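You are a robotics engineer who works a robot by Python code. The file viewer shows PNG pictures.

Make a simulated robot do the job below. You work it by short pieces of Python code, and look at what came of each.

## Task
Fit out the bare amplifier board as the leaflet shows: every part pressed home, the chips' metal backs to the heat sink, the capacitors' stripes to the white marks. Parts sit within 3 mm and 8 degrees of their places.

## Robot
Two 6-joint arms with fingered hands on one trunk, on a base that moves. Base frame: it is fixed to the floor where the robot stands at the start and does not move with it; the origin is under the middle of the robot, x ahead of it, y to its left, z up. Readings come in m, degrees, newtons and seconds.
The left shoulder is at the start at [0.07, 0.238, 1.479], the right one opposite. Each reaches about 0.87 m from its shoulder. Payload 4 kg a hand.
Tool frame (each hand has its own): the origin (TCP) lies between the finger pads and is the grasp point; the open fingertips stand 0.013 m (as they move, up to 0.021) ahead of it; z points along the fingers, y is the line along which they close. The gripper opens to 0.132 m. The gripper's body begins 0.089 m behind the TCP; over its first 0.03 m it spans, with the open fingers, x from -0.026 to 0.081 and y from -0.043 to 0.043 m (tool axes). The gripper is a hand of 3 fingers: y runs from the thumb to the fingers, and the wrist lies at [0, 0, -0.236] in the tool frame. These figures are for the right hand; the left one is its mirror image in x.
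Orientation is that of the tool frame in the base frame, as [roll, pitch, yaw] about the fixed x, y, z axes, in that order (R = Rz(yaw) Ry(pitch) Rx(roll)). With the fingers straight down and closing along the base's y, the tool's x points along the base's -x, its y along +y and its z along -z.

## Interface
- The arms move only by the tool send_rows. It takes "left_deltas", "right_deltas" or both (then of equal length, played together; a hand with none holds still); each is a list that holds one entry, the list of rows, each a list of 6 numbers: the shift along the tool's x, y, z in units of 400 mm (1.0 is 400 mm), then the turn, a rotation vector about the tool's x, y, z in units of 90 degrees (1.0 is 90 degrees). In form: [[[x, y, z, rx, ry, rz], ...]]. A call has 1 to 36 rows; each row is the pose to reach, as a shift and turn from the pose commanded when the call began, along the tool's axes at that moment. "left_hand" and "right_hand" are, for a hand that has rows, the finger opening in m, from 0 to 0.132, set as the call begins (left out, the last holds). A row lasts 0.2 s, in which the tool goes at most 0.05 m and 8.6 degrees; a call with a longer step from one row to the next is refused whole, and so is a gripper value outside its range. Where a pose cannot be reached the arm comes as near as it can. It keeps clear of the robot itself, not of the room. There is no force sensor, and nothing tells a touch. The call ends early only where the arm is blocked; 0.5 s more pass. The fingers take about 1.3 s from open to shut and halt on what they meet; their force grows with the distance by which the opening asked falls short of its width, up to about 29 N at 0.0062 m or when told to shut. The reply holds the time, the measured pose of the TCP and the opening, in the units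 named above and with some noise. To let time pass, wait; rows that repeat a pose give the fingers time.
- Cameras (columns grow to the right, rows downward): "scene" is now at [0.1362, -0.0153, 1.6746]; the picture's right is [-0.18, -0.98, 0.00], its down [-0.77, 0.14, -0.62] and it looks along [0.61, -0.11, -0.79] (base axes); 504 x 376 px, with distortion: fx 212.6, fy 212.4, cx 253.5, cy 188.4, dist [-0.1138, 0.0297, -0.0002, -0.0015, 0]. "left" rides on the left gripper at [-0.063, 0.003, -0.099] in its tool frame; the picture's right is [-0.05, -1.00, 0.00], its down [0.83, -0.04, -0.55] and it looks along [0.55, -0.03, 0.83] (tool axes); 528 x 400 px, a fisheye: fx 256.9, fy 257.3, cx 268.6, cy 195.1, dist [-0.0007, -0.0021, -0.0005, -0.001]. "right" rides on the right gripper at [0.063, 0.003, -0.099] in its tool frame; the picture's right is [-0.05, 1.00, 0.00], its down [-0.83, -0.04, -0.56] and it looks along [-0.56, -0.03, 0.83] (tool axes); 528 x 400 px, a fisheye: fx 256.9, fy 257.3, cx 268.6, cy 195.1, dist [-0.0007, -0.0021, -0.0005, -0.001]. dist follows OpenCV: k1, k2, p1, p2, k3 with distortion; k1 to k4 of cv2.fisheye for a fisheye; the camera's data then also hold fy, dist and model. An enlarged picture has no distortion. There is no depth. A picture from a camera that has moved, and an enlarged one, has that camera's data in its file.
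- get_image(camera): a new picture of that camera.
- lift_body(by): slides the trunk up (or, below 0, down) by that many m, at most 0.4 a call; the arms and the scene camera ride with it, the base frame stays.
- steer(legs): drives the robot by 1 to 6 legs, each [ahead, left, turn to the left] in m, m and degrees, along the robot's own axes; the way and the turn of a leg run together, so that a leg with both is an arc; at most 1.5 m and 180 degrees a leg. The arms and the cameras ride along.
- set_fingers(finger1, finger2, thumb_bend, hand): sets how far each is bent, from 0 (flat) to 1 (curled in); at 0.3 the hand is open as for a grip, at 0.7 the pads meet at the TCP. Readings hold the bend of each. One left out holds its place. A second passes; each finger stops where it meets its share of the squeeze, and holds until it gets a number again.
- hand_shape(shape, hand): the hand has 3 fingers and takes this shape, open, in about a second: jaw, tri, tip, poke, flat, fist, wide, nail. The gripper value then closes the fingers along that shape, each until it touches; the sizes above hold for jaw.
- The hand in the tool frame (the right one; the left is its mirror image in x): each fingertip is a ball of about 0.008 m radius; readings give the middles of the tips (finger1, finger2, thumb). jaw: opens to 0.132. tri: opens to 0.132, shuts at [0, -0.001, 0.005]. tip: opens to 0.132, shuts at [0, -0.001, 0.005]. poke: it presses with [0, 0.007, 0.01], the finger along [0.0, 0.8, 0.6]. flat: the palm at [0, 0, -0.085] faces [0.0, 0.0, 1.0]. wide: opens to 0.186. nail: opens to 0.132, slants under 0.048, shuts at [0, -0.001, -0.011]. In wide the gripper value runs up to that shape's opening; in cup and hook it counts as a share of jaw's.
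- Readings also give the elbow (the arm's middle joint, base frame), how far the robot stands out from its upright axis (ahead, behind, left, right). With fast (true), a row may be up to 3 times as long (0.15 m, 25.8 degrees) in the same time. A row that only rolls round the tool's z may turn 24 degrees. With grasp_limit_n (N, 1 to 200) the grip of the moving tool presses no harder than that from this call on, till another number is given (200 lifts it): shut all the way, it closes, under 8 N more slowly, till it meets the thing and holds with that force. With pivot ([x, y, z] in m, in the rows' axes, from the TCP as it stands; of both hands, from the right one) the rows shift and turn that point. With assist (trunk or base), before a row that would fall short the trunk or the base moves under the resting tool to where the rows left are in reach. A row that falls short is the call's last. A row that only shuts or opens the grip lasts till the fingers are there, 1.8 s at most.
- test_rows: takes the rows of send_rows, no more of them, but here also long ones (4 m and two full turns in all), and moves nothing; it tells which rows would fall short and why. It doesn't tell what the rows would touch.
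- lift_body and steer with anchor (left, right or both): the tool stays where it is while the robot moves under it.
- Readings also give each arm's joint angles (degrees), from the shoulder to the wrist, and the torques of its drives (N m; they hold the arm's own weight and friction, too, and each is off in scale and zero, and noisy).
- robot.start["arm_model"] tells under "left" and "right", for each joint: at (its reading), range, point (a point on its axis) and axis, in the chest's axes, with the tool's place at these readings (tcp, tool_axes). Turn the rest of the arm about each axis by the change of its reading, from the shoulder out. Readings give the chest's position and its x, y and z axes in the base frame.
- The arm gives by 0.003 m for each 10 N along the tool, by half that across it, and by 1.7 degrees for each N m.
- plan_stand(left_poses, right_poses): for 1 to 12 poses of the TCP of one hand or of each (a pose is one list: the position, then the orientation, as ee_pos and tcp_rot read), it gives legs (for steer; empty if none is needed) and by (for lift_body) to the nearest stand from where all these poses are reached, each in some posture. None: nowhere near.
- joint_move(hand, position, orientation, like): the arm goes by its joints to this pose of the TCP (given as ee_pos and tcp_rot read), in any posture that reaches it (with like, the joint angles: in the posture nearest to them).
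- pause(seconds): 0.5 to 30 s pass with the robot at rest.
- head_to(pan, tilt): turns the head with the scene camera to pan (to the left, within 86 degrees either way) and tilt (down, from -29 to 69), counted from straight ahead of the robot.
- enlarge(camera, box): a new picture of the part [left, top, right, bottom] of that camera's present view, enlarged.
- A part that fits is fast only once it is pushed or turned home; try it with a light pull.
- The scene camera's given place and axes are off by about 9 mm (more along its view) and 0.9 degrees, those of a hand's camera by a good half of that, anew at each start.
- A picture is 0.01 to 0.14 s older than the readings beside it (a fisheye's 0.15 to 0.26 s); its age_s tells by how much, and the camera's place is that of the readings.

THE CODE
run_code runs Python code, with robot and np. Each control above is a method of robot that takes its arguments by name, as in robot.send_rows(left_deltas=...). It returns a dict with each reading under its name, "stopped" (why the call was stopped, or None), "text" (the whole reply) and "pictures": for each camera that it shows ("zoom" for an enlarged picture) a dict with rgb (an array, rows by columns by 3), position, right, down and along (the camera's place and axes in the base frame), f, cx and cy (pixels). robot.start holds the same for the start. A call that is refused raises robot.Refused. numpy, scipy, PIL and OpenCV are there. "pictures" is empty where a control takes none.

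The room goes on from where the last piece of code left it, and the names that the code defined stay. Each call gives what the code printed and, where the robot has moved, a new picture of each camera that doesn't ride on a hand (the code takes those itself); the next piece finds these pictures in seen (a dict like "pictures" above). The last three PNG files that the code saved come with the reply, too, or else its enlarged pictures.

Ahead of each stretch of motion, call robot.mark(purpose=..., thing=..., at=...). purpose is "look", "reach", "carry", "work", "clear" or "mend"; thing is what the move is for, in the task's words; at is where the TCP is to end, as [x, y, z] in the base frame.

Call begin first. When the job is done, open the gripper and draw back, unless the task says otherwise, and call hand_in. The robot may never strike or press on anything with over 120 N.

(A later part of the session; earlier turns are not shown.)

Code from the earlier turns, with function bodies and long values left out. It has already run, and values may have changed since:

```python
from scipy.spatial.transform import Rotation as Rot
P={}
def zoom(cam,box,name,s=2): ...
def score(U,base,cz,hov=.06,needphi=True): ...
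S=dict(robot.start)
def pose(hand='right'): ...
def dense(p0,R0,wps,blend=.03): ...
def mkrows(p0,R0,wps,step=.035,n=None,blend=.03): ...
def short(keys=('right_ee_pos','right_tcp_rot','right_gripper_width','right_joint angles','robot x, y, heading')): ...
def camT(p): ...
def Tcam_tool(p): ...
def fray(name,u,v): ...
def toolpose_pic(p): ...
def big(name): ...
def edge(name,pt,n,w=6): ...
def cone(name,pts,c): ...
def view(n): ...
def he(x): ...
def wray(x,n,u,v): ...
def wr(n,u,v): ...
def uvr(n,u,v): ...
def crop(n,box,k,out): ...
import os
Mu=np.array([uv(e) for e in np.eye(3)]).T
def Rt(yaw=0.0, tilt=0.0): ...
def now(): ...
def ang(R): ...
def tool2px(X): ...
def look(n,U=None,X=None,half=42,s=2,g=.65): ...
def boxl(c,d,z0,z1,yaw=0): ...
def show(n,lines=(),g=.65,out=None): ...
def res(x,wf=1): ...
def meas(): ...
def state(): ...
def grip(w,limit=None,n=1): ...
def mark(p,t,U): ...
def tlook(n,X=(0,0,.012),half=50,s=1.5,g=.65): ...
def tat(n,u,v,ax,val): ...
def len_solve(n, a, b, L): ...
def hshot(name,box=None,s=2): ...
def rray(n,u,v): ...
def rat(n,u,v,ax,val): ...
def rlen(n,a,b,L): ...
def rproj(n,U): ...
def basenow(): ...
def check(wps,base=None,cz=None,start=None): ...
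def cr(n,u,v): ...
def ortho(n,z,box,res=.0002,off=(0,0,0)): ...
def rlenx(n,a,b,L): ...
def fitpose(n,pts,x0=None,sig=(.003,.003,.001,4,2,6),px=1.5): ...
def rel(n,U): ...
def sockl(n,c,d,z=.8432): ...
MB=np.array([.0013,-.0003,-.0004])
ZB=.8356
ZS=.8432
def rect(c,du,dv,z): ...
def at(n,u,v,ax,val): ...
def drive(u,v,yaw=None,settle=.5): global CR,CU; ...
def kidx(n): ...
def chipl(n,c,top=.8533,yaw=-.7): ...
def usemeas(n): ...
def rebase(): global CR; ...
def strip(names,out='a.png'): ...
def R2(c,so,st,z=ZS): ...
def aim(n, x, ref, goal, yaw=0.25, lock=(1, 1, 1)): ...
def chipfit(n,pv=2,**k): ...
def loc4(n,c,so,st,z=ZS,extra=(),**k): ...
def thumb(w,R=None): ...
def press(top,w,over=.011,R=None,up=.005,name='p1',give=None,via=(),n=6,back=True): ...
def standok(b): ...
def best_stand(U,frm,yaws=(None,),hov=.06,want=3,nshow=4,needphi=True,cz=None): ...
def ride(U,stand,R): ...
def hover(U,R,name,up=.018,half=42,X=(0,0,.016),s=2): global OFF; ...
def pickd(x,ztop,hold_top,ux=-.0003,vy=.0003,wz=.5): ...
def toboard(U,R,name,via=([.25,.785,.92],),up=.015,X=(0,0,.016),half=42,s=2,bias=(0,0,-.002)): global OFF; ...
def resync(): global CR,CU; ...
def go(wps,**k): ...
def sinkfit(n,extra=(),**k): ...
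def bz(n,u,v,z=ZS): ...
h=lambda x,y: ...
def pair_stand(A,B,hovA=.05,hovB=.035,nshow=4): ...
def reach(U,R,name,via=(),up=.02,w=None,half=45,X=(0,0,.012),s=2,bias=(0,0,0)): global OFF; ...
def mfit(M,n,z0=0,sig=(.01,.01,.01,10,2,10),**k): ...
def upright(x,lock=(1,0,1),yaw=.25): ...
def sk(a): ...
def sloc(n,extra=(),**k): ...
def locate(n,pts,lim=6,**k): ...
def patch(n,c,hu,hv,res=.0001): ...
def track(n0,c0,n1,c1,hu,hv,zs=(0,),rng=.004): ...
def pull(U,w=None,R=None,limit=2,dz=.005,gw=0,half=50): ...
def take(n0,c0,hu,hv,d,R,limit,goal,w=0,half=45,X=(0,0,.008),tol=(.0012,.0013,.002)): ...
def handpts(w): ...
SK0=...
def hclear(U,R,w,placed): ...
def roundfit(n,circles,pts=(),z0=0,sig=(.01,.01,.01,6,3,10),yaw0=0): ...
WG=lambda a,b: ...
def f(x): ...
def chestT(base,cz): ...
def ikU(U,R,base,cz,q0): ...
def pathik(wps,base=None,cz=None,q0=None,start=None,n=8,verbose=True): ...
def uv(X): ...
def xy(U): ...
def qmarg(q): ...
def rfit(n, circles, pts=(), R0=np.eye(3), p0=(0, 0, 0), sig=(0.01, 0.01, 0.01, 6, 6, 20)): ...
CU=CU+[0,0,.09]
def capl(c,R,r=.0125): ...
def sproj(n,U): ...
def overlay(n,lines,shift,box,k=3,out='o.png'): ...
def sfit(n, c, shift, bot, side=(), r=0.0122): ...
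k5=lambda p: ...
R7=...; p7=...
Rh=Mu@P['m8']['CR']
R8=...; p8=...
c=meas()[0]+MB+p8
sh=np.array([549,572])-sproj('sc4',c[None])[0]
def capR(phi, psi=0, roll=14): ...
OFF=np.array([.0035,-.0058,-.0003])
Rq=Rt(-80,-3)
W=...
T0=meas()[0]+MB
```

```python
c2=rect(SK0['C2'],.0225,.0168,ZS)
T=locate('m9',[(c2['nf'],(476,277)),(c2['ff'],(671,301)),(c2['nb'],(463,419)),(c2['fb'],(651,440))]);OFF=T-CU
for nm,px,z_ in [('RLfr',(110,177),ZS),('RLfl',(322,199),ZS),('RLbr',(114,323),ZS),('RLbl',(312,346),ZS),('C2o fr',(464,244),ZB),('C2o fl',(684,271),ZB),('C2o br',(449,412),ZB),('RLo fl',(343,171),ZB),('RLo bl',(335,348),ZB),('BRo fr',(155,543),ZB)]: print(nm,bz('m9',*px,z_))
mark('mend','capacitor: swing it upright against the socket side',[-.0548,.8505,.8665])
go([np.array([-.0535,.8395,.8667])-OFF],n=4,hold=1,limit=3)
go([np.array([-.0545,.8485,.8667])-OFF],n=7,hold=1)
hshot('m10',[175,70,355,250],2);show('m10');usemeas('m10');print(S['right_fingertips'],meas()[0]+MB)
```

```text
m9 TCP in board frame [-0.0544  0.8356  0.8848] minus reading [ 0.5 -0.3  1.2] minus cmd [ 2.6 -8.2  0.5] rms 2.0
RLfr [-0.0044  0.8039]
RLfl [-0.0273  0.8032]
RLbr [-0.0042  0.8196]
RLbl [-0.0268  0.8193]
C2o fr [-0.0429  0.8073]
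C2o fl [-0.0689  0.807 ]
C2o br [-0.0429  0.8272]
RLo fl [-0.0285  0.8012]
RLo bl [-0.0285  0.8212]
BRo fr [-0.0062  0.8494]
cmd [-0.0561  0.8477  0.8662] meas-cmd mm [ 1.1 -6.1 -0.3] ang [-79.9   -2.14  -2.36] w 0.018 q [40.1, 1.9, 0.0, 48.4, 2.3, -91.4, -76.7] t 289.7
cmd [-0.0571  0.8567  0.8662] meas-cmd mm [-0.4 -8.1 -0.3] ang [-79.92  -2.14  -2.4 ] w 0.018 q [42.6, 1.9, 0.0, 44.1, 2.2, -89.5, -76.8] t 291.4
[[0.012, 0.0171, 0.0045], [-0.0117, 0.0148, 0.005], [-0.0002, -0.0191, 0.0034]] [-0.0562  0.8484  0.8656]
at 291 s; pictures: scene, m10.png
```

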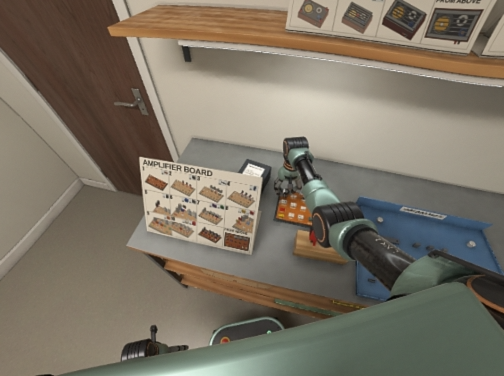

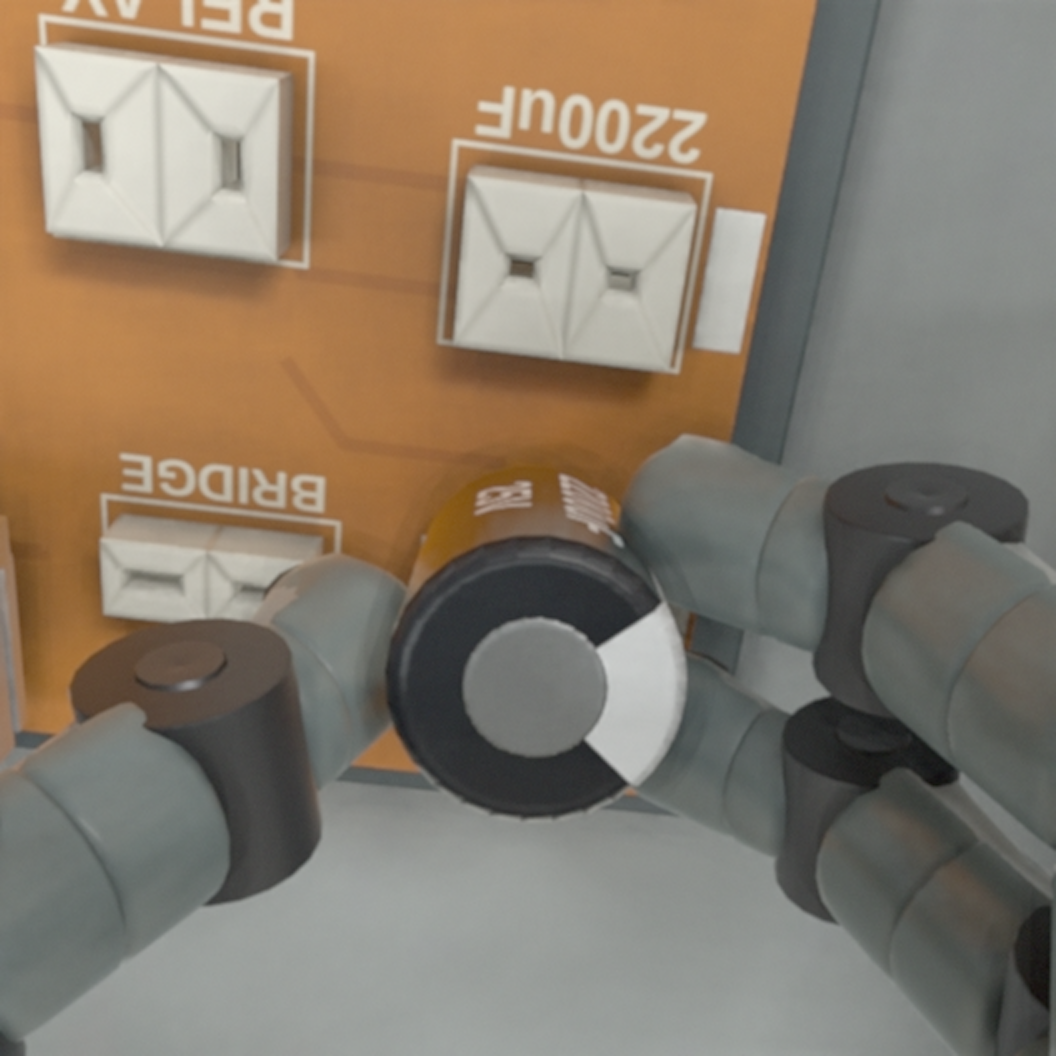

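```python
T=locate('m10',[(c2['nf'],(468,175)),(c2['ff'],(696,202)),(c2['nb'],(453,346)),(c2['fb'],(673,371)),((-.0062,.8494,ZB),(103,495)),((-.0285,.8212,ZB),(307,266))])
hshot('m11',[218,140,318,240],2);show('m11');usemeas('m11');P['m11']['T']=T
```

```text
m10 TCP in board frame [-0.0555  0.8484  0.8673] minus reading [0.8 0.  1.7] minus cmd [ 1.6 -8.4  1.1] rms 2.0
at 291 s; pictures: m11.png
```

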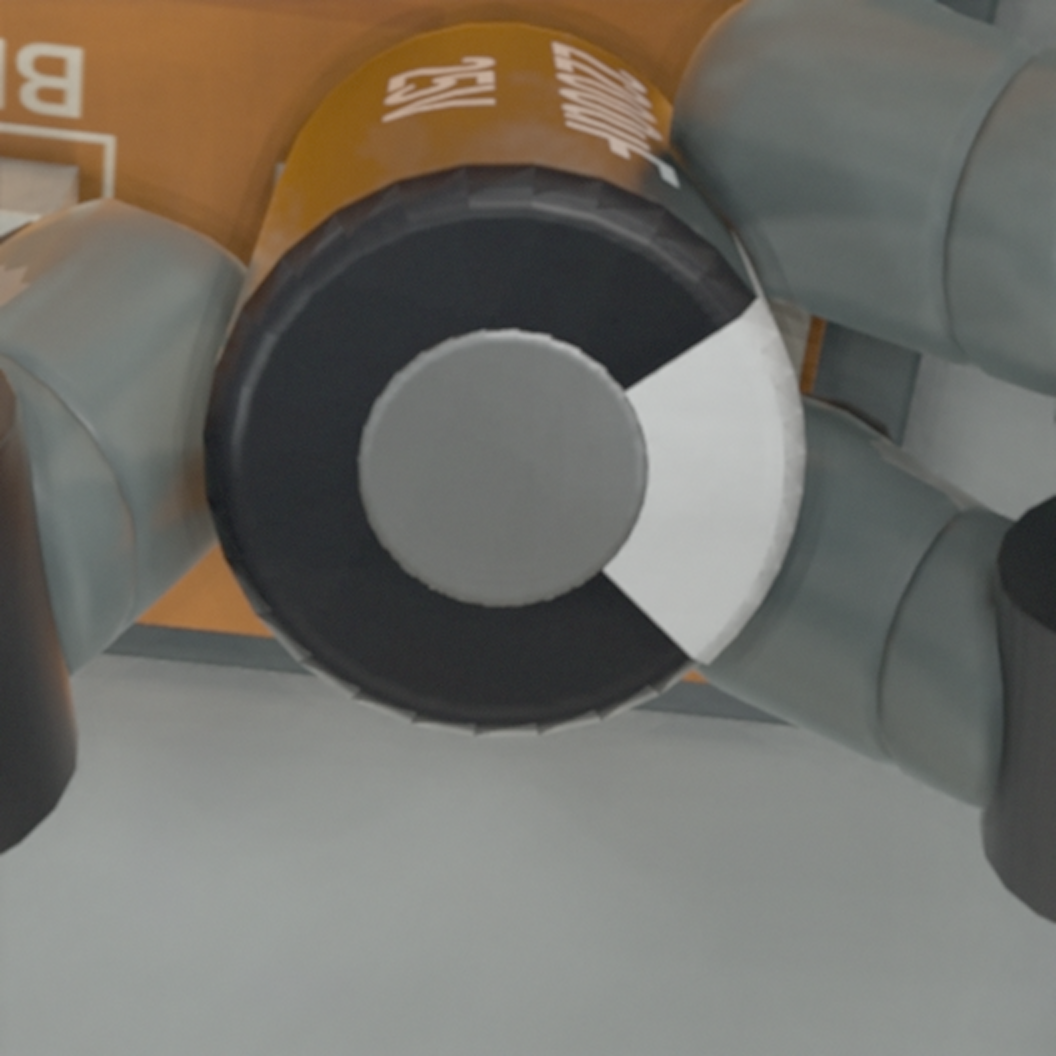

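```python
def capfit(n,disc,rim,bot,wa,wb,p0=(0,0,.018)):
    p,R=rfit(n,[(disc,.0061,0),(rim,.0126,-.001),(bot,.0125,-.0375)],WG(wa,wb),np.eye(3),p0,sig=(.01,.01,.01,20,6,20))
    Rh=Mu@P[n]['CR'];T=P[n].get('T',np.zeros(3));print('top',p+T,'tips',p+T+R@[0,0,-.0455],'in tool',Rh.T@p,(Rh.T@R[:,2]).round(3));return p,R
p,Rc_=capfit('m11',[(358,467),(503,328),(648,467),(503,607),(400,369),(400,565),(605,570)],[(204,455),(505,163),(505,736),(290,250),(300,658)],[(497,21),(400,42),(340,85),(590,43),(640,78)],(707,665),(758,297))
```

```text
m11 pos mm [-0.47 -5.97 16.49] rot [ 9.84 -0.5   1.55] rms 0.78
top [-0.0559  0.8424  0.8838] tips [-0.0556  0.8502  0.8389] in tool [ 0.0066  0.0015 -0.0162] [ 0.218  0.038 -0.975]
at 291 s; pictures: none, as the robot has not moved
```

```python
OFF=T-CU
go([CU+[-.0003,.0052,.0007]],n=4,hold=1)
go([CU+[0,-.0005,.004],CU+[0,0,.009],np.array([-.0555,.8595,.8765])-OFF],n=6,hold=3,blend=.003,limit=200)
hshot('m12',[200,100,340,240],2);show('m12');usemeas('m12');print(S['right_fingertips'],meas()[0]+MB)
```

```text
cmd [-0.0574  0.8619  0.8669] meas-cmd mm [-0.  -8.5 -0.8] ang [-79.89  -2.28  -2.43] w 0.0179 q [44.1, 2.1, 0.0, 41.4, 2.4, -88.4, -77.1] t 292.7
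cmd [-0.0571  0.8679  0.8754] meas-cmd mm [ 0.1 -7.6 -0.6] ang [-79.9   -2.15  -2.44] w 0.0179 q [45.6, 2.4, 0.0, 40.2, 2.5, -88.7, -77.3] t 294.7
[[0.0122, 0.0159, 0.0043], [-0.0114, 0.0116, 0.0043], [0.0004, -0.0161, 0.0029]] [-0.0558  0.8599  0.8744]
at 295 s; pictures: scene, m12.png
```

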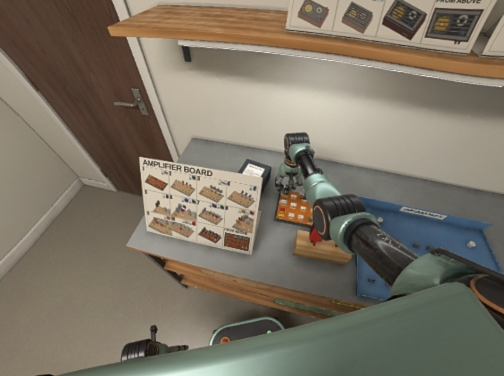

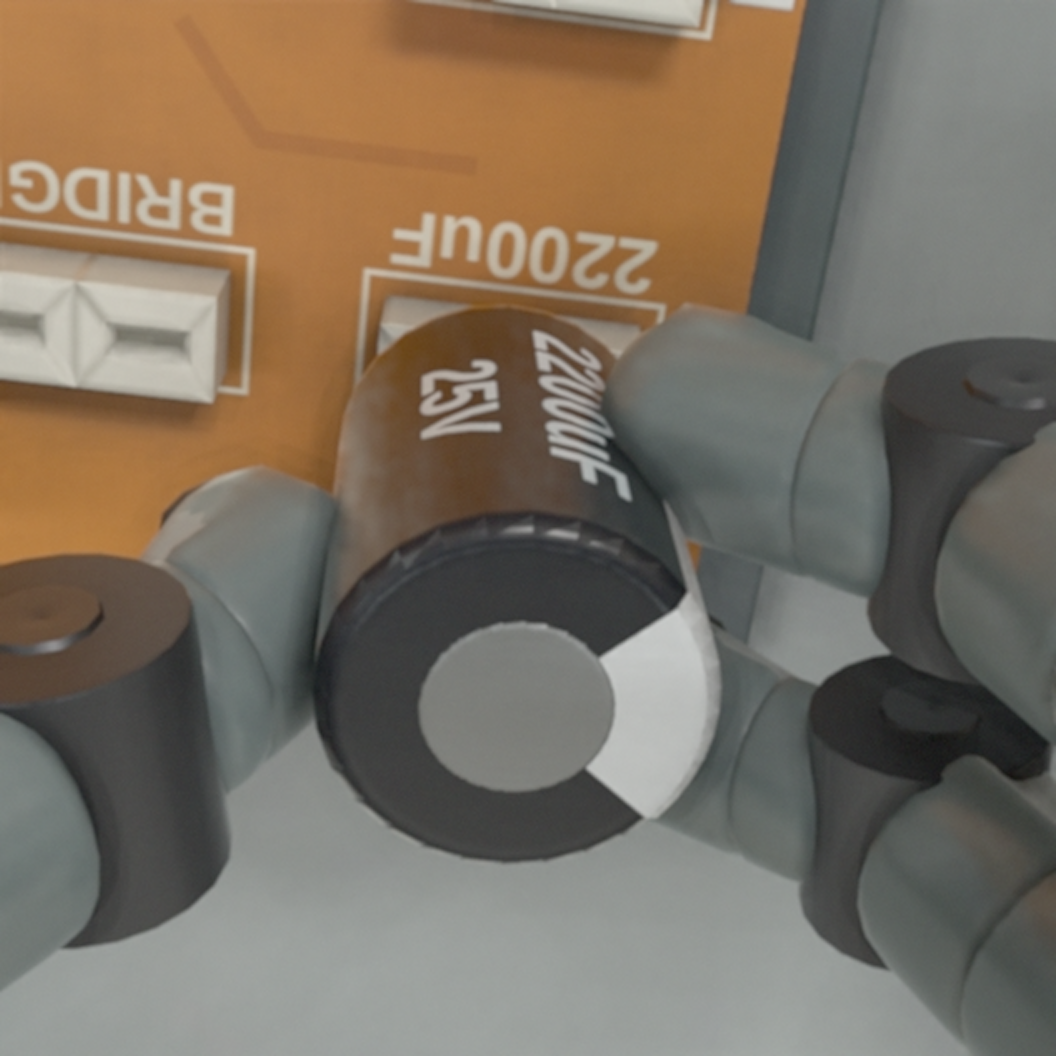

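```python
T=locate('m12',[((-.0430,.8490,ZB),(366,270)),((-.0690,.8487,ZB),(664,305)),((-.0317,.8509,ZS),(217,294)),((-.0319,.8598,ZS),(212,402)),(c2['fb'],(698,27))])
p,Rc_=capfit('m12',[(419,706),(517,621),(614,706),(517,791),(448,645),(448,766),(588,767)],[(315,695),(520,512),(515,862),(370,572),(380,818)],[(497,306),(420,326),(372,364),(570,320),(605,346)],(651,820),(688,593))
print(bz('m12',388,296,ZB),bz('m12',380,324,ZS),bz('m12',641,324,ZB))
```

```text
m12 TCP in board frame [-0.0554  0.8608  0.874 ] minus reading [ 0.4  0.9 -0.5] minus cmd [ 1.8 -7.1 -1.5] rms 3.3
m12 pos mm [-2.22 -2.38 17.47] rot [-1.27 -2.73  2.84] rms 1.25
top [-0.0576  0.8584  0.8914] tips [-0.0554  0.8574  0.846 ] in tool [ 0.0029  0.0026 -0.0173] [ 0.023  0.045 -0.999]
[-0.0454  0.8513] [-0.0452  0.8514] [-0.0673  0.851 ]
at 295 s; pictures: none, as the robot has not moved
```

```python
P['m12']['T']=T+[0,-.0004,.0008]
x=np.r_[p,np.degrees(Rot.from_matrix(Rc_).as_rotvec())]
U,Rn=aim('m12',x,(0,0,-.0455),(-.0563,.8591,.8402));print(U-CU)
mark('carry','capacitor into socket C1',[-.055,.861,.864])
go([(U+[0,0,.0055],Rn),U],n=5,blend=.002,hold=2)
hshot('m13',[200,100,340,240],2);show('m13');usemeas('m13');print(S['right_fingertips'],meas()[0]+MB,S['right_joint torques'])
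```

```text
[ 0.0006  0.0014 -0.0066]
cmd [-0.0566  0.8693  0.8689] meas-cmd mm [ 0.4 -6.5  2.2] ang [-82.46  -3.19   0.72] w 0.0178 q [43.7, 3.5, 0.0, 42.7, 5.5, -87.3, -75.6] t 296.2
[[0.0122, 0.0159, 0.0043], [-0.0114, 0.0116, 0.0043], [0.0004, -0.0161, 0.0029]] [-0.0548  0.8624  0.8706] [11.72, 1.44, 0.26, 4.76, 0.01, 0.42, 0.03]
at 296 s; pictures: scene, m13.png
```

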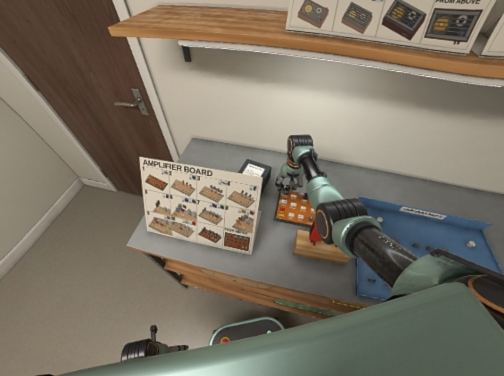

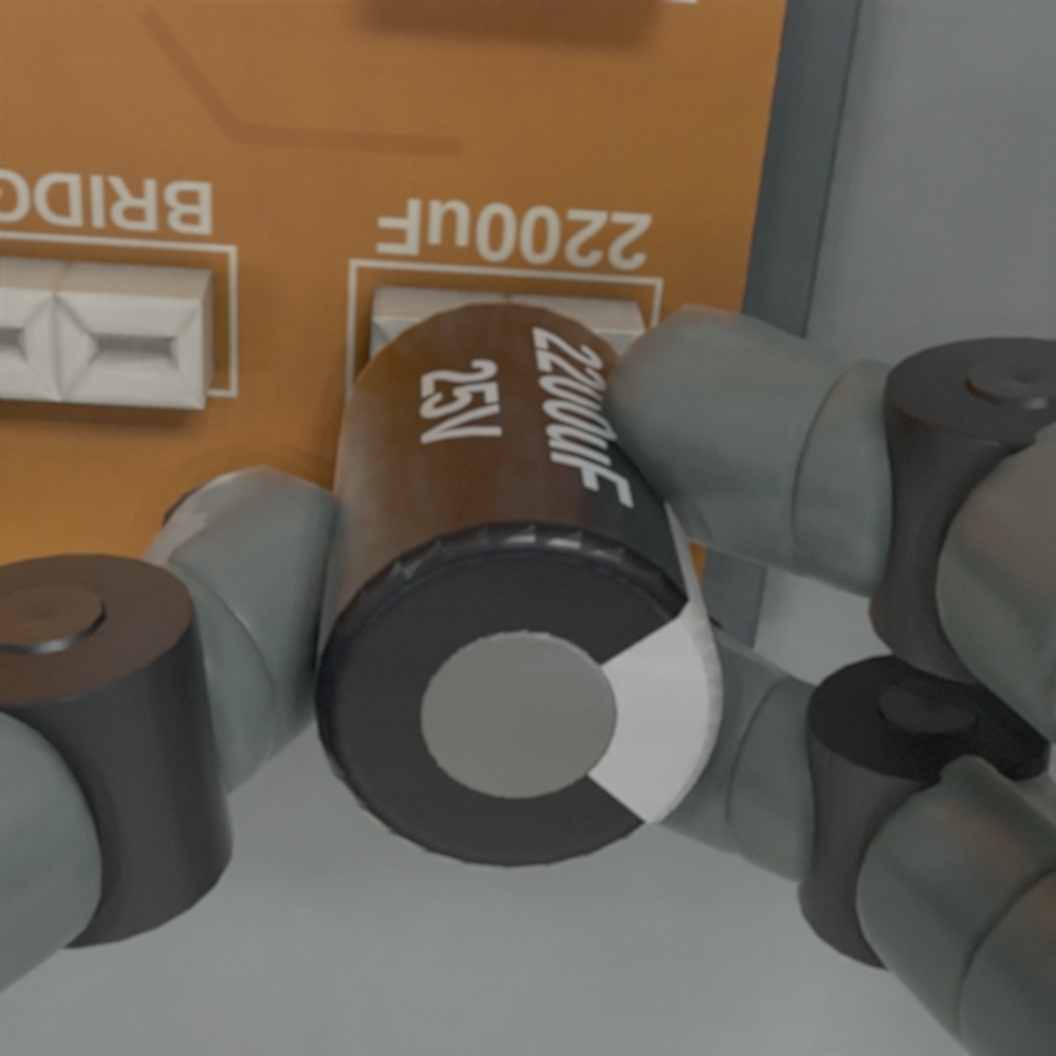

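```python
T=locate('m13',[((-.0430,.8490,ZB),(353,261)),((-.0690,.8487,ZB),(660,280)),((-.0317,.8509,ZS),(205,301)),((-.0319,.8598,ZS),(203,408)),((-.04495,.8507,ZS),(372,317)),((-.06745,.8506,ZS),(645,334))])
p,Rc_=capfit('m13',[(421,714),(518,630),(617,714),(518,798),(450,654),(450,773),(590,774)],[(317,703),(521,521),(516,866),(372,580),(382,823)],[(497,303),(420,324),(372,362),(570,317),(605,343)],(652,824),(690,600))
print(bz('m13',508,296,ZB),bz('m13',376,288,ZB),bz('m13',638,302,ZB))
```

```text
m13 TCP in board frame [-0.054   0.8618  0.8714] minus reading [ 0.8 -0.7  0.8] minus cmd [ 2.6 -7.5  2.6] rms 2.8
m13 pos mm [-1.64 -2.3  17.77] rot [-1.21 -0.2   0.45] rms 1.5
top [-0.0556  0.8595  0.8892] tips [-0.0555  0.8585  0.8437] in tool [ 0.0025  0.0027 -0.0176] [ 0.003  0.047 -0.999]
[-0.0564  0.851 ] [-0.0453  0.8511] [-0.0674  0.8508]
at 296 s; pictures: none, as the robot has not moved
```

```python
mark('work','press capacitor home in C1',[-.055,.862,.863])
go([CU+[-.0004,.0003,-.0055]],n=4,hold=2)
hshot('m14',[200,100,340,240],2);show('m14');usemeas('m14');print(S['right_fingertips'],meas()[0]+MB,S['right_joint torques'])
```

```text
cmd [-0.057   0.8696  0.8634] meas-cmd mm [ 0.2 -7.1  4.3] ang [-82.47  -2.97   0.75] w 0.0179 q [44.1, 3.4, 0.0, 41.5, 5.2, -86.2, -75.5] t 297.5
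[[0.0122, 0.0159, 0.0043], [-0.0114, 0.0116, 0.0043], [0.0004, -0.0161, 0.0029]] [-0.0555  0.8622  0.8673] [8.88, -0.55, 0.21, 3.46, 0.34, 0.33, 0.04]
at 298 s; pictures: scene, m14.png
```

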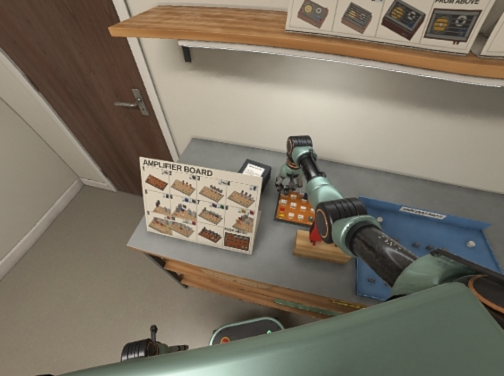

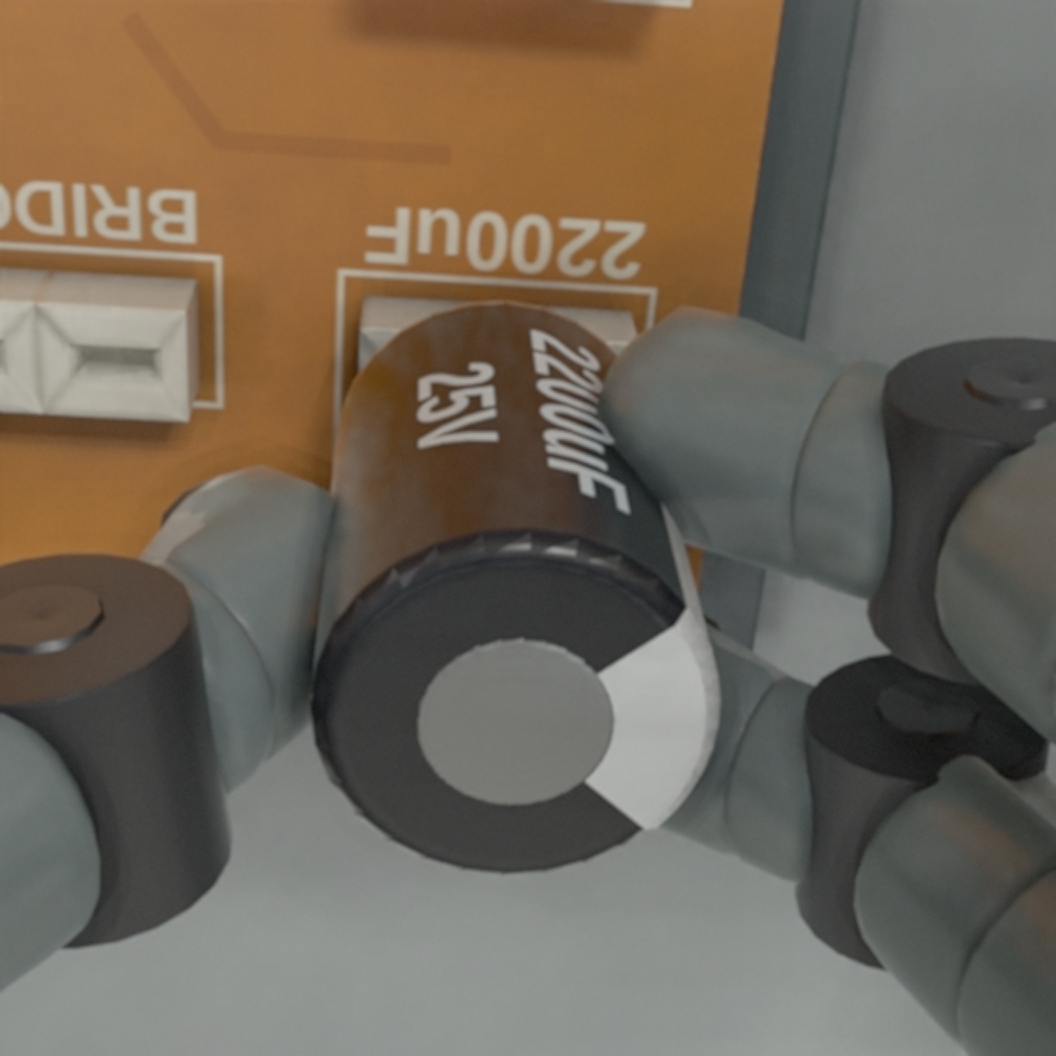

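```python
T=locate('m14',[((-.0430,.8490,ZB),(341,270)),((-.0690,.8487,ZB),(654,290)),((-.0317,.8509,ZS),(187,311)),((-.0319,.8598,ZS),(187,421)),((-.04495,.8507,ZS),(360,327)),((-.06745,.8506,ZS),(637,342))])
p,Rc_=capfit('m14',[(417,721),(515,638),(613,721),(515,805),(446,661),(446,780),(586,781)],[(313,712),(517,531),(512,873),(368,589),(378,830)],[(497,302),(420,324),(372,363),(570,317),(605,345)],(648,830),(686,608))
```

```text
m14 TCP in board frame [-0.055   0.862   0.8681] minus reading [ 0.5 -0.2  0.8] minus cmd [ 2.  -7.6  4.8] rms 2.8
m14 pos mm [-1.42 -2.02 18.17] rot [-1.8  -0.01  0.71] rms 1.67
top [-0.0564  0.86    0.8863] tips [-0.0564  0.8585  0.8408] in tool [ 0.0022  0.0025 -0.018 ] [-0.009  0.04  -0.999]
at 298 s; pictures: none, as the robot has not moved
```

```python
go([CU+[.0032,-.0018,-.014]],n=7,hold=2)
hshot('m15',[200,100,340,240],2);show('m15');usemeas('m15');print(S['right_fingertips'],meas()[0]+MB,S['right_joint torques'])
```

```text
cmd [-0.0538  0.8678  0.8494] meas-cmd mm [-1.8 -5.3 14.5] ang [-82.38  -3.13   1.53] w 0.0194 q [44.1, 3.7, 0.0, 40.3, 5.9, -84.7, -76.0] t 299.4
[[0.0129, 0.0173, 0.0045], [-0.0114, 0.0116, 0.0043], [-0.0001, -0.0154, 0.0023]] [-0.0542  0.8621  0.8635] [2.9, 2.44, 0.21, 0.04, -0.69, 0.27, 0.0]
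at 299 s; pictures: scene, m15.png
```

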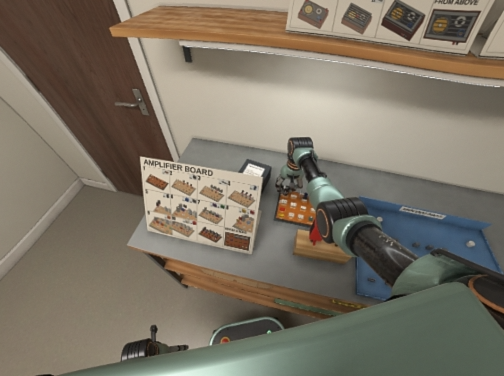

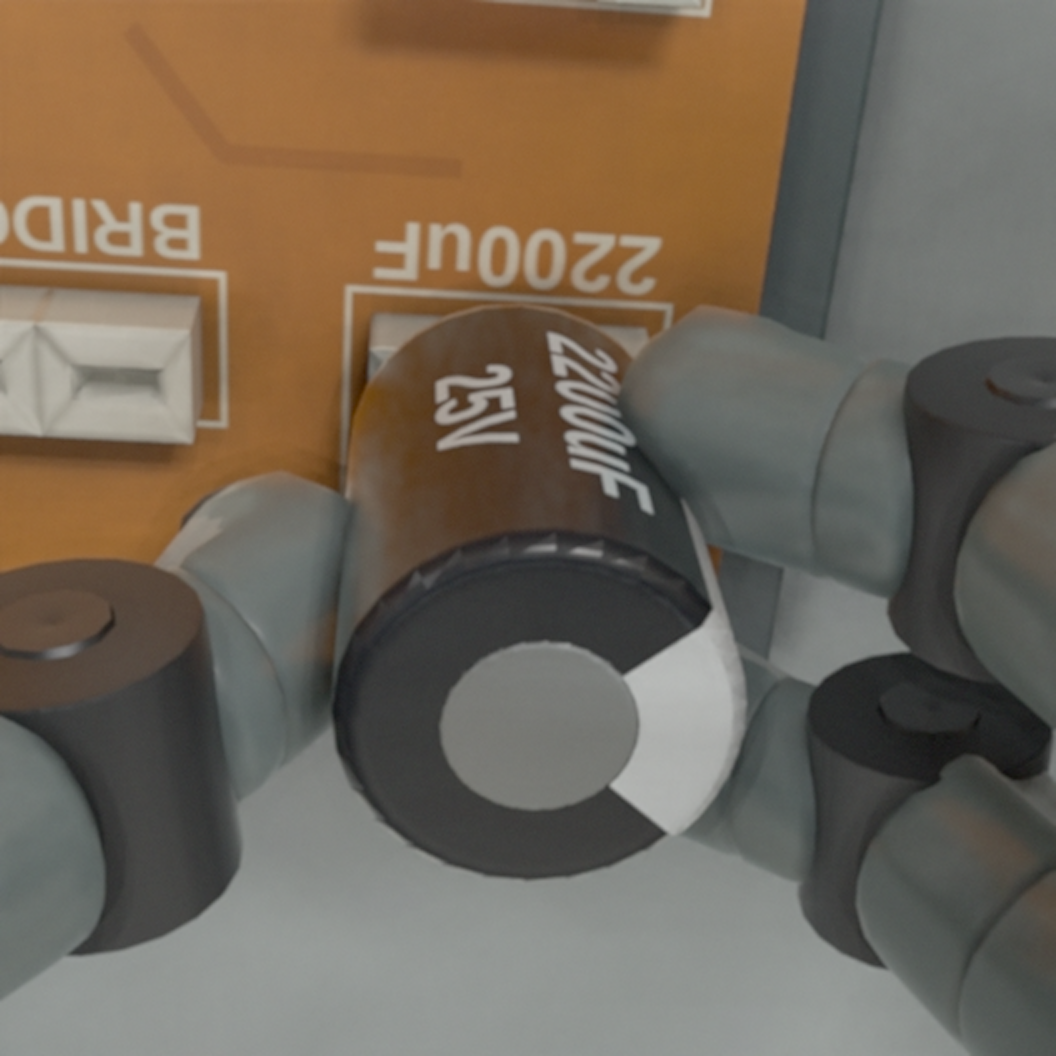

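```python
T=locate('m15',[((-.0430,.8490,ZB),(349,288)),((-.0690,.8487,ZB),(670,306)),((-.0317,.8509,ZS),(190,330)),((-.0319,.8598,ZS),(193,444)),((-.04495,.8507,ZS),(369,347)),((-.0690,.827,ZB),(708,14))])
p,Rc_=capfit('m15',[(440,726),(540,641),(639,726),(540,811),(469,665),(469,786),(611,787)],[(334,715),(540,531),(537,880),(390,592),(400,835)],[(517,306),(440,325),(390,360),(590,321),(630,350)],(675,835),(713,609))
```

```text
m15 TCP in board frame [-0.0538  0.8624  0.8628] minus reading [ 0.4  0.2 -0.7] minus cmd [-0.1 -5.4 13.4] rms 2.8
m15 pos mm [-2.57 -2.92 19.78] rot [-0.93  0.38  1.21] rms 1.61
top [-0.0564  0.8595  0.8826] tips [-0.0567  0.8587  0.8371] in tool [ 0.0028  0.004  -0.0196] [-0.001  0.045 -0.999]
at 299 s; pictures: none, as the robot has not moved
```

```python
go([CU+[.0014,-.001,-.005]],n=3,hold=1);print(S['right_joint torques'],meas()[0]+MB)
m=meas()[0]
go([np.array([-.0562,.8692,.8635]),np.array([-.057,.8698,.8680])],n=7,hold=2,blend=.001);print(S['right_joint torques'],meas()[0]+MB)
hshot('m16',[200,100,340,240],2);show('m16');usemeas('m16')
```

```text
cmd [-0.0524  0.8668  0.8444] meas-cmd mm [-3.5 -3.8 17.5] ang [-82.46  -2.92   1.91] w 0.02 q [43.9, 3.8, 0.0, 40.4, 6.1, -84.2, -76.1] t 300.4
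[-0.09, 2.12, 0.21, -1.87, -0.64, -0.19, 0.02] [-0.0546  0.8626  0.8615]
cmd [-0.057   0.8698  0.868 ] meas-cmd mm [ 1.1 -6.6 -2.3] ang [-82.46  -3.33   0.52] w 0.0188 q [43.6, 3.4, 0.0, 42.1, 5.3, -86.6, -75.5] t 302.2
[15.06, -0.47, 0.25, 7.18, 0.55, 0.01, 0.0] [-0.0546  0.8629  0.8653]
at 302 s; pictures: scene, m16.png
```

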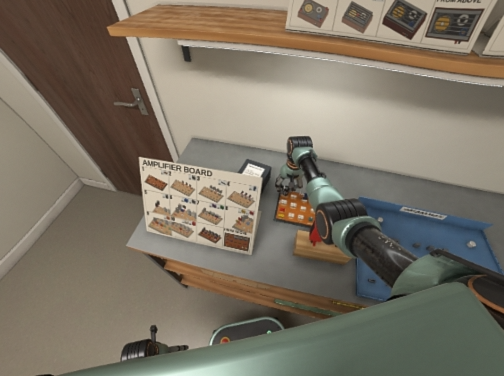

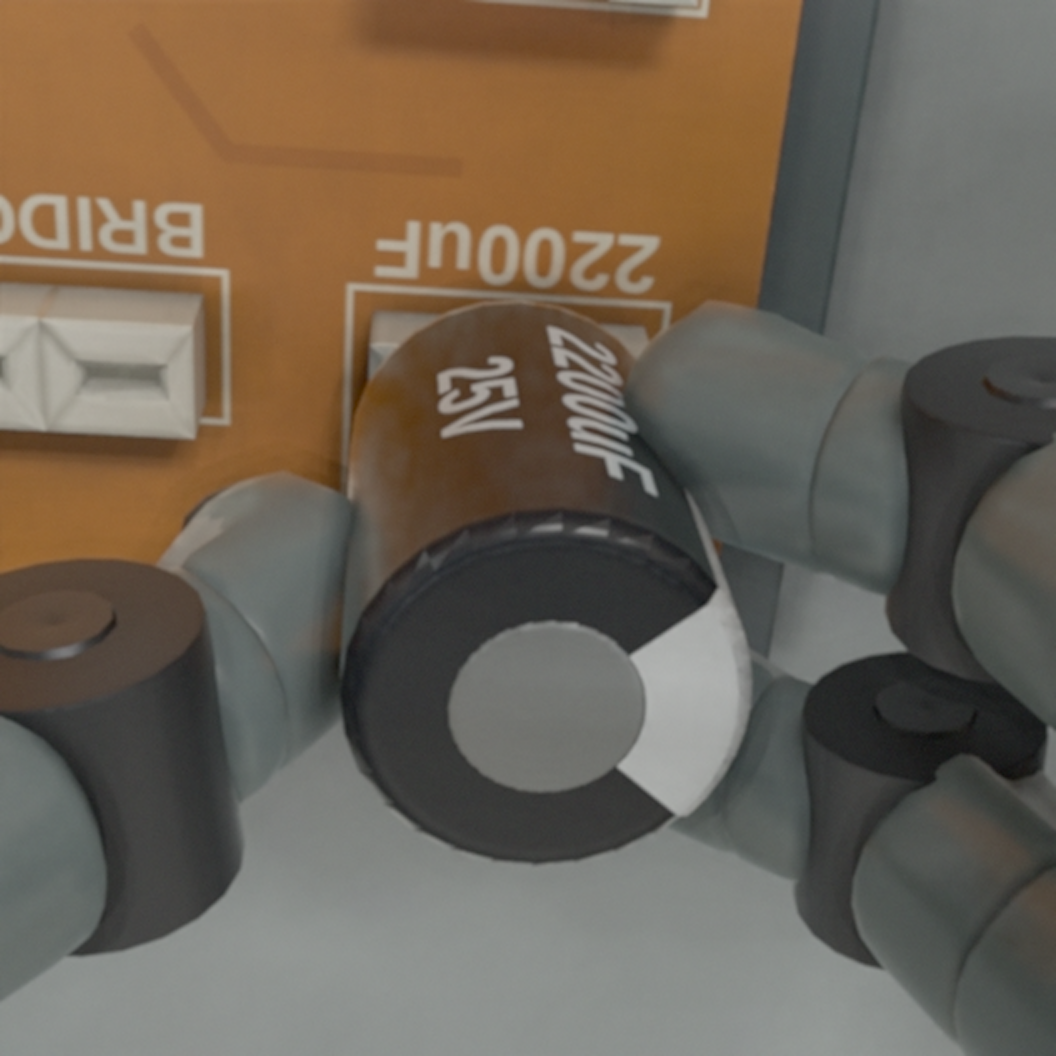

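```python
mark('clear','capacitor C1',[-.05,.85,.92])
go([CU+[0,0,-.002]],grip=.034,n=1,hold=2,quiet=True)
go([CU+[0,0,.035],CU+[.004,-.015,.058]],hold=1,blend=.015,step=.02)
hshot('m17',[190,50,340,200],2);show('m17');usemeas('m17')
def stands(A,B,RA,RB,hA=.05,hB=.04,czs=(1.39,1.44,1.48),yaws=(24.7,17,10),nshow=3,needphi=True):
    for cz in czs:
        out=[]
        for yy in yaws:
            for u_ in np.arange(-.09,.34,.02):
                for v_ in np.arange(.13,.235,.014):
                    b=np.array([u_,v_,yy])
                    if standok(b): out.append((round(min(score(A,b,cz,hA,needphi),score(B,b,cz,hB,needphi)),1),b))
        out.sort(key=lambda t:-t[0]);print(' ',cz,[(o[0],o[1].round(3).tolist()) for o in out[:nshow]])
JOBS={'C2':((.6096,.5714,.858),.870),'BR':((.3603,.5725,.848),.859),'RL':((.5433,.5681,.846),.858),'F1':((.2994,.6451,.846),.857),'F2':((.4839,.6446,.846),.857),'TONE':((.6713,.6463,.852),.863),'A3':((.4221,.645,.846),.857),'A1':((.607,.644,.846),.857),'O1':((.3607,.6473,.846),.858),'O2':((.5461,.6449,.846),.858),'VOL':((.7419,.665,.838),.856),'BASS':((.3468,.8287,.838),.856),'TREB':((.7271,.8014,.838),.856)}
for k,(A,zb) in JOBS.items():
    print(k);stands(A,(*SK0[k],zb),None,None,nshow=1,needphi=k not in('C2','VOL','BASS','TREB'))
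```

```text
cmd [-0.053   0.8548  0.924 ] meas-cmd mm [ 1.6 -7.9 -1.7] ang [-82.34  -3.1    0.62] w 0.0347 q [38.5, 3.7, 0.0, 61.3, 5.9, -100.5, -74.2] t 305.5
C2
  1.39 [(np.float64(-3.8), [-0.09, 0.186, 10.0])]
  1.44 [(np.float64(-2.7), [-0.07, 0.214, 10.0])]
  1.48 [(-99, [-0.09, 0.13, 24.7])]
BR
  1.39 [(-99, [-0.09, 0.13, 24.7])]
  1.44 [(-99, [-0.09, 0.13, 24.7])]
  1.48 [(-99, [-0.09, 0.13, 24.7])]
RL
  1.39 [(np.float64(-32.2), [-0.07, 0.186, 10.0])]
  1.44 [(np.float64(-29.8), [-0.03, 0.186, 17.0])]
  1.48 [(np.float64(-41.5), [-0.03, 0.186, 24.7])]
F1
  1.39 [(np.float64(6.6), [0.07, 0.158, 24.7])]
  1.44 [(np.float64(7.7), [0.05, 0.186, 24.7])]
  1.48 [(np.float64(5.3), [-0.03, 0.186, 24.7])]
F2
  1.39 [(np.float64(1.4), [0.15, 0.2, 17.0])]
  1.44 [(np.float64(-1.0), [0.09, 0.2, 17.0])]
  1.48 [(np.float64(-6.2), [0.07, 0.186, 24.7])]
TONE
  1.39 [(np.float64(-13.0), [0.17, 0.214, 10.0])]
  1.44 [(np.float64(-19.0), [0.17, 0.172, 24.7])]
  1.48 [(np.float64(-36.4), [0.13, 0.186, 24.7])]
A3
  1.39 [(np.float64(-0.7), [0.05, 0.186, 17.0])]
  1.44 [(np.float64(-3.1), [0.01, 0.158, 24.7])]
  1.48 [(np.float64(-9.7), [-0.01, 0.186, 24.7])]
A1
  1.39 [(np.float64(-15.3), [0.09, 0.186, 17.0])]
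  1.44 [(np.float64(-22.3), [0.09, 0.186, 24.7])]
  1.48 [(np.float64(-43.4), [0.05, 0.186, 24.7])]
O1
  1.39 [(np.float64(3.8), [0.15, 0.186, 24.7])]
  1.44 [(np.float64(6.0), [0.09, 0.186, 24.7])]
  1.48 [(np.float64(4.9), [0.03, 0.186, 24.7])]
O2
  1.39 [(np.float64(-2.5), [0.13, 0.172, 17.0])]
  1.44 [(np.float64(-5.1), [0.13, 0.172, 24.7])]
  1.48 [(np.float64(-10.4), [0.11, 0.186, 24.7])]
VOL
  1.39 [(np.float64(-0.4), [0.15, 0.158, 17.0])]
  1.44 [(np.float64(1.2), [0.15, 0.2, 17.0])]
  1.48 [(-99, [-0.09, 0.13, 24.7])]
BASS
  1.39 [(np.float64(5.1), [0.25, 0.186, 24.7])]
  1.44 [(np.float64(5.4), [0.17, 0.2, 17.0])]
  1.48 [(np.float64(-0.8), [0.15, 0.186, 24.7])]
TREB
  1.39 [(np.float64(3.2), [0.27, 0.186, 24.7])]
  1.44 [(-99, [-0.09, 0.13, 24.7])]
  1.48 [(-99, [-0.09, 0.13, 24.7])]
at 306 s; pictures: scene, m17.png
```

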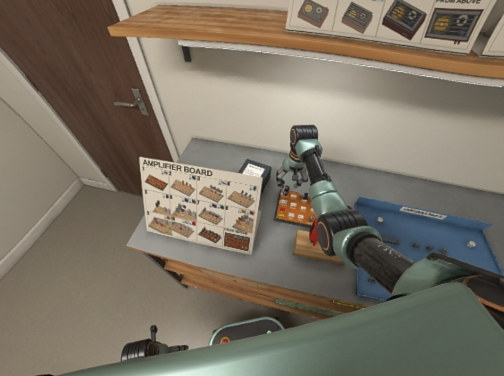

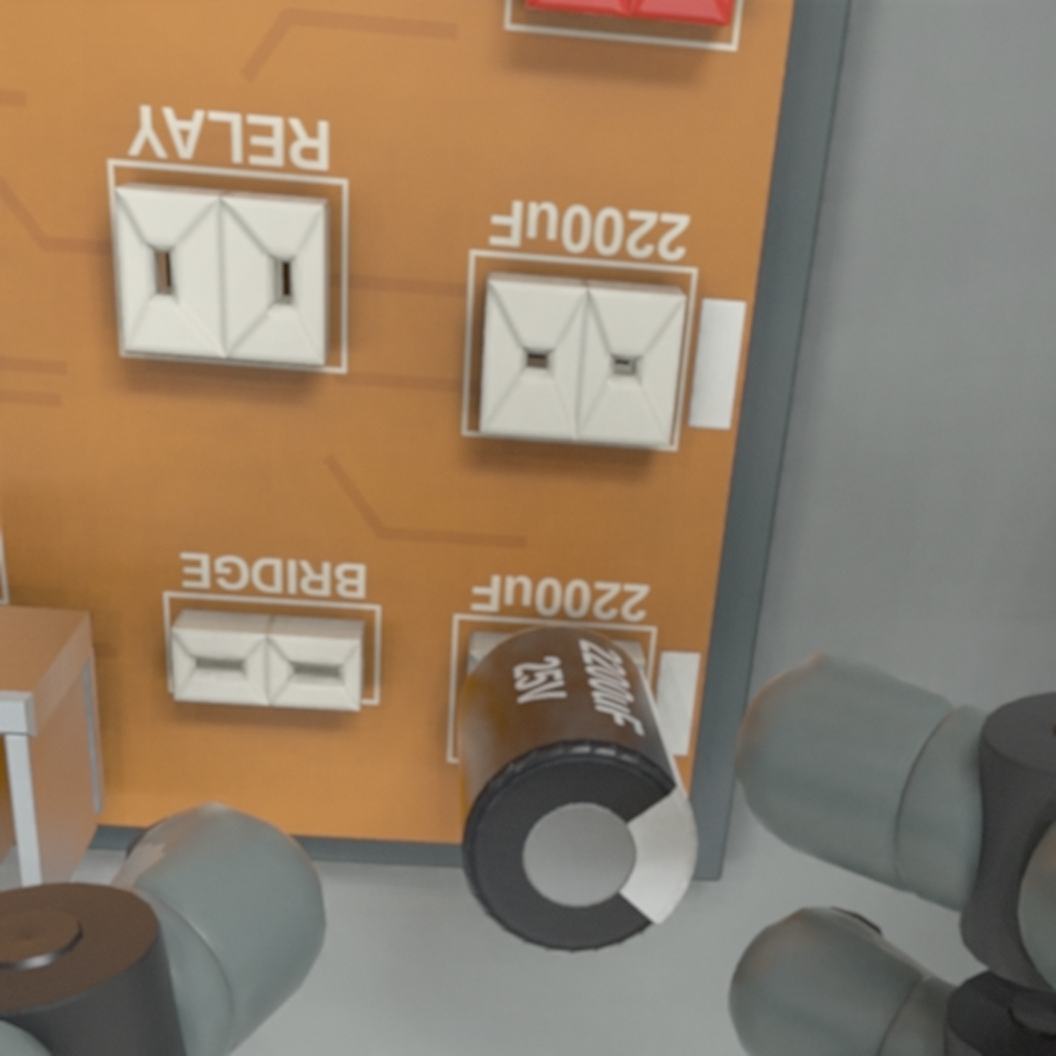

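```python
T=locate('m17',[((-.0429,.8073,ZB),(472,252)),((-.0689,.807,ZB),(695,270)),((-.0429,.8272,ZB),(464,433)),((-.0430,.8490,ZB),(456,616)),((-.0690,.8487,ZB),(654,628)),((-.0285,.8012,ZB),(346,181)),((-.0285,.8212,ZB),(345,371)),((-.0062,.8494,ZB),(166,594))])
p,Rc_=capfit('m17',[(523,854),(580,802),(636,854),(580,906),(620,891)],[(463,848),(580,741),(578,951),(497,778),(500,924)],[(560,627),(515,635),(482,657),(605,636),(635,657)],(657,925),(679,788),p0=(0,.01,-.04))
for nm,px,z_ in [('RLo fr',(110,161),ZB),('RL fr',(116,188),ZS),('RL fl',(329,202),ZS),('RL br',(120,354),ZS),('RL bl',(327,365),ZS),('RLhR',(165,271),.8415),('RLhL',(286,280),.8415),('BRo fl',(379,607),ZB),('BRo bl',(377,703),ZB),('BR fr',(172,628),ZS),('BR fl',(363,638),ZS),('BR br',(176,701),ZS),('BR bl',(360,711),ZS),('BRhR',(221,665),.8415),('BRhL',(319,670),.8415),('C2hR',(537,359),.8415),('C2hL',(624,365),.8415),('A3o br',(507,28),ZB),('A3o bl',(737,47),ZB)]: print(nm,bz('m17',*px,z_))
b0=basenow()
for cz in (1.367,1.41):
    print(cz);best_stand((.6096,.5714,.858),b0,hov=.05,want=5,nshow=3,needphi=False,cz=cz);best_stand((-.056,.8173,.866),np.array([.27,.186,24.7]),hov=.04,want=4,nshow=3,needphi=False,cz=cz)
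```

```text
m17 TCP in board frame [-0.0497  0.8477  0.9219] minus reading [ 0.4  1.2 -0.1] minus cmd [ 3.3 -7.1 -2.1] rms 1.7
m17 pos mm [ -7.92  12.11 -39.3 ] rot [-1.17 -1.54 -0.35] rms 1.23
top [-0.0576  0.8599  0.8826] tips [-0.0564  0.8589  0.8371] in tool [-0.0141  0.0045  0.0392] [ 0.001  0.068 -0.998]
RLo fr [-0.0026  0.8013]
RL fr [-0.0046  0.8033]
RL fl [-0.0272  0.8028]
RL br [-0.004   0.8199]
RL bl [-0.0271  0.8193]
RLhR [-0.0091  0.8112]
RLhL [-0.0224  0.8111]
BRo fl [-0.0333  0.849 ]
BRo bl [-0.0333  0.8618]
BR fr [-0.0083  0.851 ]
BR fl [-0.0318  0.8507]
BR br [-0.0084  0.8604]
BR bl [-0.0316  0.8602]
BRhR [-0.0139  0.856 ]
BRhL [-0.0262  0.8558]
C2hR [-0.0509  0.8171]
C2hL [-0.061   0.8169]
A3o br [-0.0454  0.7853]
A3o bl [-0.0703  0.7849]
1.367
0.61 -3.3 [ 0.025  0.    24.7  ] [ 13.9  59.3  24.8  67.3   1.2 -36.8]
0.625 -0.5 [ 0.265  0.    24.7  ] [-6.8 53.2 82.1 75.4  1.2 13.9]
0.645 -4.4 [ 0.01   0.015 24.7  ] [ 10.3  60.7  24.8  66.8   1.2 -38.7]
0.2 6.3 [ 0.07   0.195 24.7  ] [44.5 -9.  39.2 78.8  1.2 32.4]
0.215 4.7 [ 0.055  0.18  24.7  ] [46.4 -7.  36.2 77.5  1.2 30.8]
0.215 4.3 [ 0.055  0.195 24.7  ] [41.8 -7.9 44.2 81.   1.2 30.9]
1.41
0.412 3.8 [ 0.265  0.    24.7  ] [-3.3 46.5 74.4 72.6  1.2  9. ]
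0.446 2.8 [ 0.25  0.   24.7 ] [-3.9 48.  72.8 71.4  1.2  7.3]
0.47 2.5 [ 0.265  0.015 24.7  ] [-7.4 48.2 78.1 71.5  1.2 11.3]
0.238 3.8 [ 0.04   0.195 24.7  ] [42.6 -6.2 34.9 72.5  1.2 30.4]
0.245 6.6 [ 0.025  0.195 24.7  ] [39.8 -5.  40.1 74.8  1.2 29. ]
0.26 4.6 [ 0.01  0.18 24.7 ] [42.1 -3.  36.3 73.2  1.2 27.4]
at 306 s; pictures: none, as the robot has not moved
```

```python
GRID=[np.array([u_,v_,yy]) for yy in (24.7,17,10,3) for u_ in np.arange(-.11,.36,.02) for v_ in np.arange(.04,.26,.0145) if standok(np.array([u_,v_,yy]))]
GB=np.array(GRID);print(len(GRID))
def scs(U,cz,hov,needphi): return np.array([score(U,b,cz,hov,needphi) for b in GRID])
def bdist(A,B): return np.linalg.norm(A[...,:2]-B[...,:2],axis=-1)+.005*abs(A[...,2]-B[...,2])
D_=bdist(GB[:,None],GB[None]);D_=D_+(D_>1e-6)*.1
def tour(keys,cz,want=3.5):
    cost=bdist(GB,basenow())+.1;back=[];SC=[]
    for k in keys:
        A,zb=JOBS[k];nphi=k not in('C2','VOL','BASS','TREB')
        for U,h_ in((A,.045),((*SK0[k],zb),.035)):
            s=scs(U,cz,h_,nphi);SC.append(s);pen=.06*np.maximum(0,want-s)+(s<1)*.5
            if len(SC)==1: cost=cost+pen;back.append(None)
            else: M=cost[:,None]+D_;back.append(M.argmin(0));cost=M.min(0)+pen
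    i=cost.argmin();tot=cost[i];path=[]
    for bk,s in zip(back[::-1],SC[::-1]):
        path.append((GB[i].round(3).tolist(),round(float(s[i]),1)))
        if bk is not None:i=bk[i]
    path=path[::-1];print('cz',cz,'total',round(tot,2))
    for j,k in enumerate(keys): print(' ',k,path[2*j],path[2*j+1])
for cz in (1.395,1.42): tour(list(JOBS),cz)
```

```text
1103
cz 1.395 total 4.27
  C2 ([-0.05, 0.156, 3.0], 3.7) ([-0.05, 0.214, 10.0], 6.4)
  BR ([-0.01, 0.185, 10.0], 4.1) ([-0.01, 0.185, 24.7], 3.7)
  RL ([0.17, 0.185, 10.0], 3.5) ([0.01, 0.185, 17.0], 4.2)
  F1 ([0.01, 0.185, 17.0], 9.3) ([0.01, 0.185, 17.0], 3.0)
  F2 ([0.13, 0.199, 17.0], 1.6) ([0.13, 0.199, 17.0], 4.5)
  TONE ([0.29, 0.17, 17.0], 1.4) ([0.15, 0.185, 17.0], 5.8)
  A3 ([0.15, 0.185, 17.0], 9.6) ([0.05, 0.199, 17.0], 3.3)
  A1 ([0.25, 0.17, 17.0], 4.1) ([0.11, 0.185, 24.7], 4.6)
  O1 ([0.11, 0.185, 24.7], 5.3) ([0.13, 0.17, 24.7], 4.0)
  O2 ([0.19, 0.17, 17.0], 4.2) ([0.17, 0.17, 24.7], 3.4)
  VOL ([0.17, 0.17, 10.0], 5.1) ([0.21, 0.17, 24.7], 2.8)
  BASS ([0.21, 0.17, 24.7], 13.3) ([0.21, 0.17, 24.7], 3.6)
  TREB ([0.27, 0.185, 24.7], 4.0) ([0.27, 0.185, 24.7], 7.8)
cz 1.42 total 4.6
  C2 ([-0.03, 0.17, 3.0], 4.0) ([-0.03, 0.199, 17.0], 4.3)
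  BR ([-0.01, 0.199, 10.0], 3.7) ([-0.05, 0.185, 24.7], 3.0)
  RL ([0.19, 0.142, 17.0], 3.4) ([0.05, 0.185, 24.7], 4.1)
  F1 ([0.05, 0.185, 24.7], 8.2) ([0.05, 0.185, 24.7], 6.4)
  F2 ([0.11, 0.199, 17.0], 3.0) ([0.11, 0.199, 17.0], 2.3)
  TONE ([0.29, 0.185, 17.0], 1.7) ([0.09, 0.185, 17.0], 8.6)
  A3 ([0.09, 0.185, 17.0], 4.9) ([0.05, 0.185, 24.7], 6.0)
  A1 ([0.25, 0.199, 17.0], 4.5) ([0.05, 0.185, 17.0], 2.8)
  O1 ([0.05, 0.185, 17.0], 5.7) ([0.05, 0.185, 17.0], 4.2)
  O2 ([0.19, 0.199, 17.0], 4.6) ([0.15, 0.185, 24.7], 3.4)
  VOL ([0.17, 0.199, 10.0], 4.7) ([0.17, 0.199, 17.0], 2.6)
  BASS ([0.17, 0.199, 17.0], 10.4) ([0.17, 0.199, 17.0], 3.7)
  TREB ([0.29, 0.199, 17.0], 2.6) ([0.27, 0.185, 24.7], 4.3)
at 306 s; pictures: none, as the robot has not moved
```

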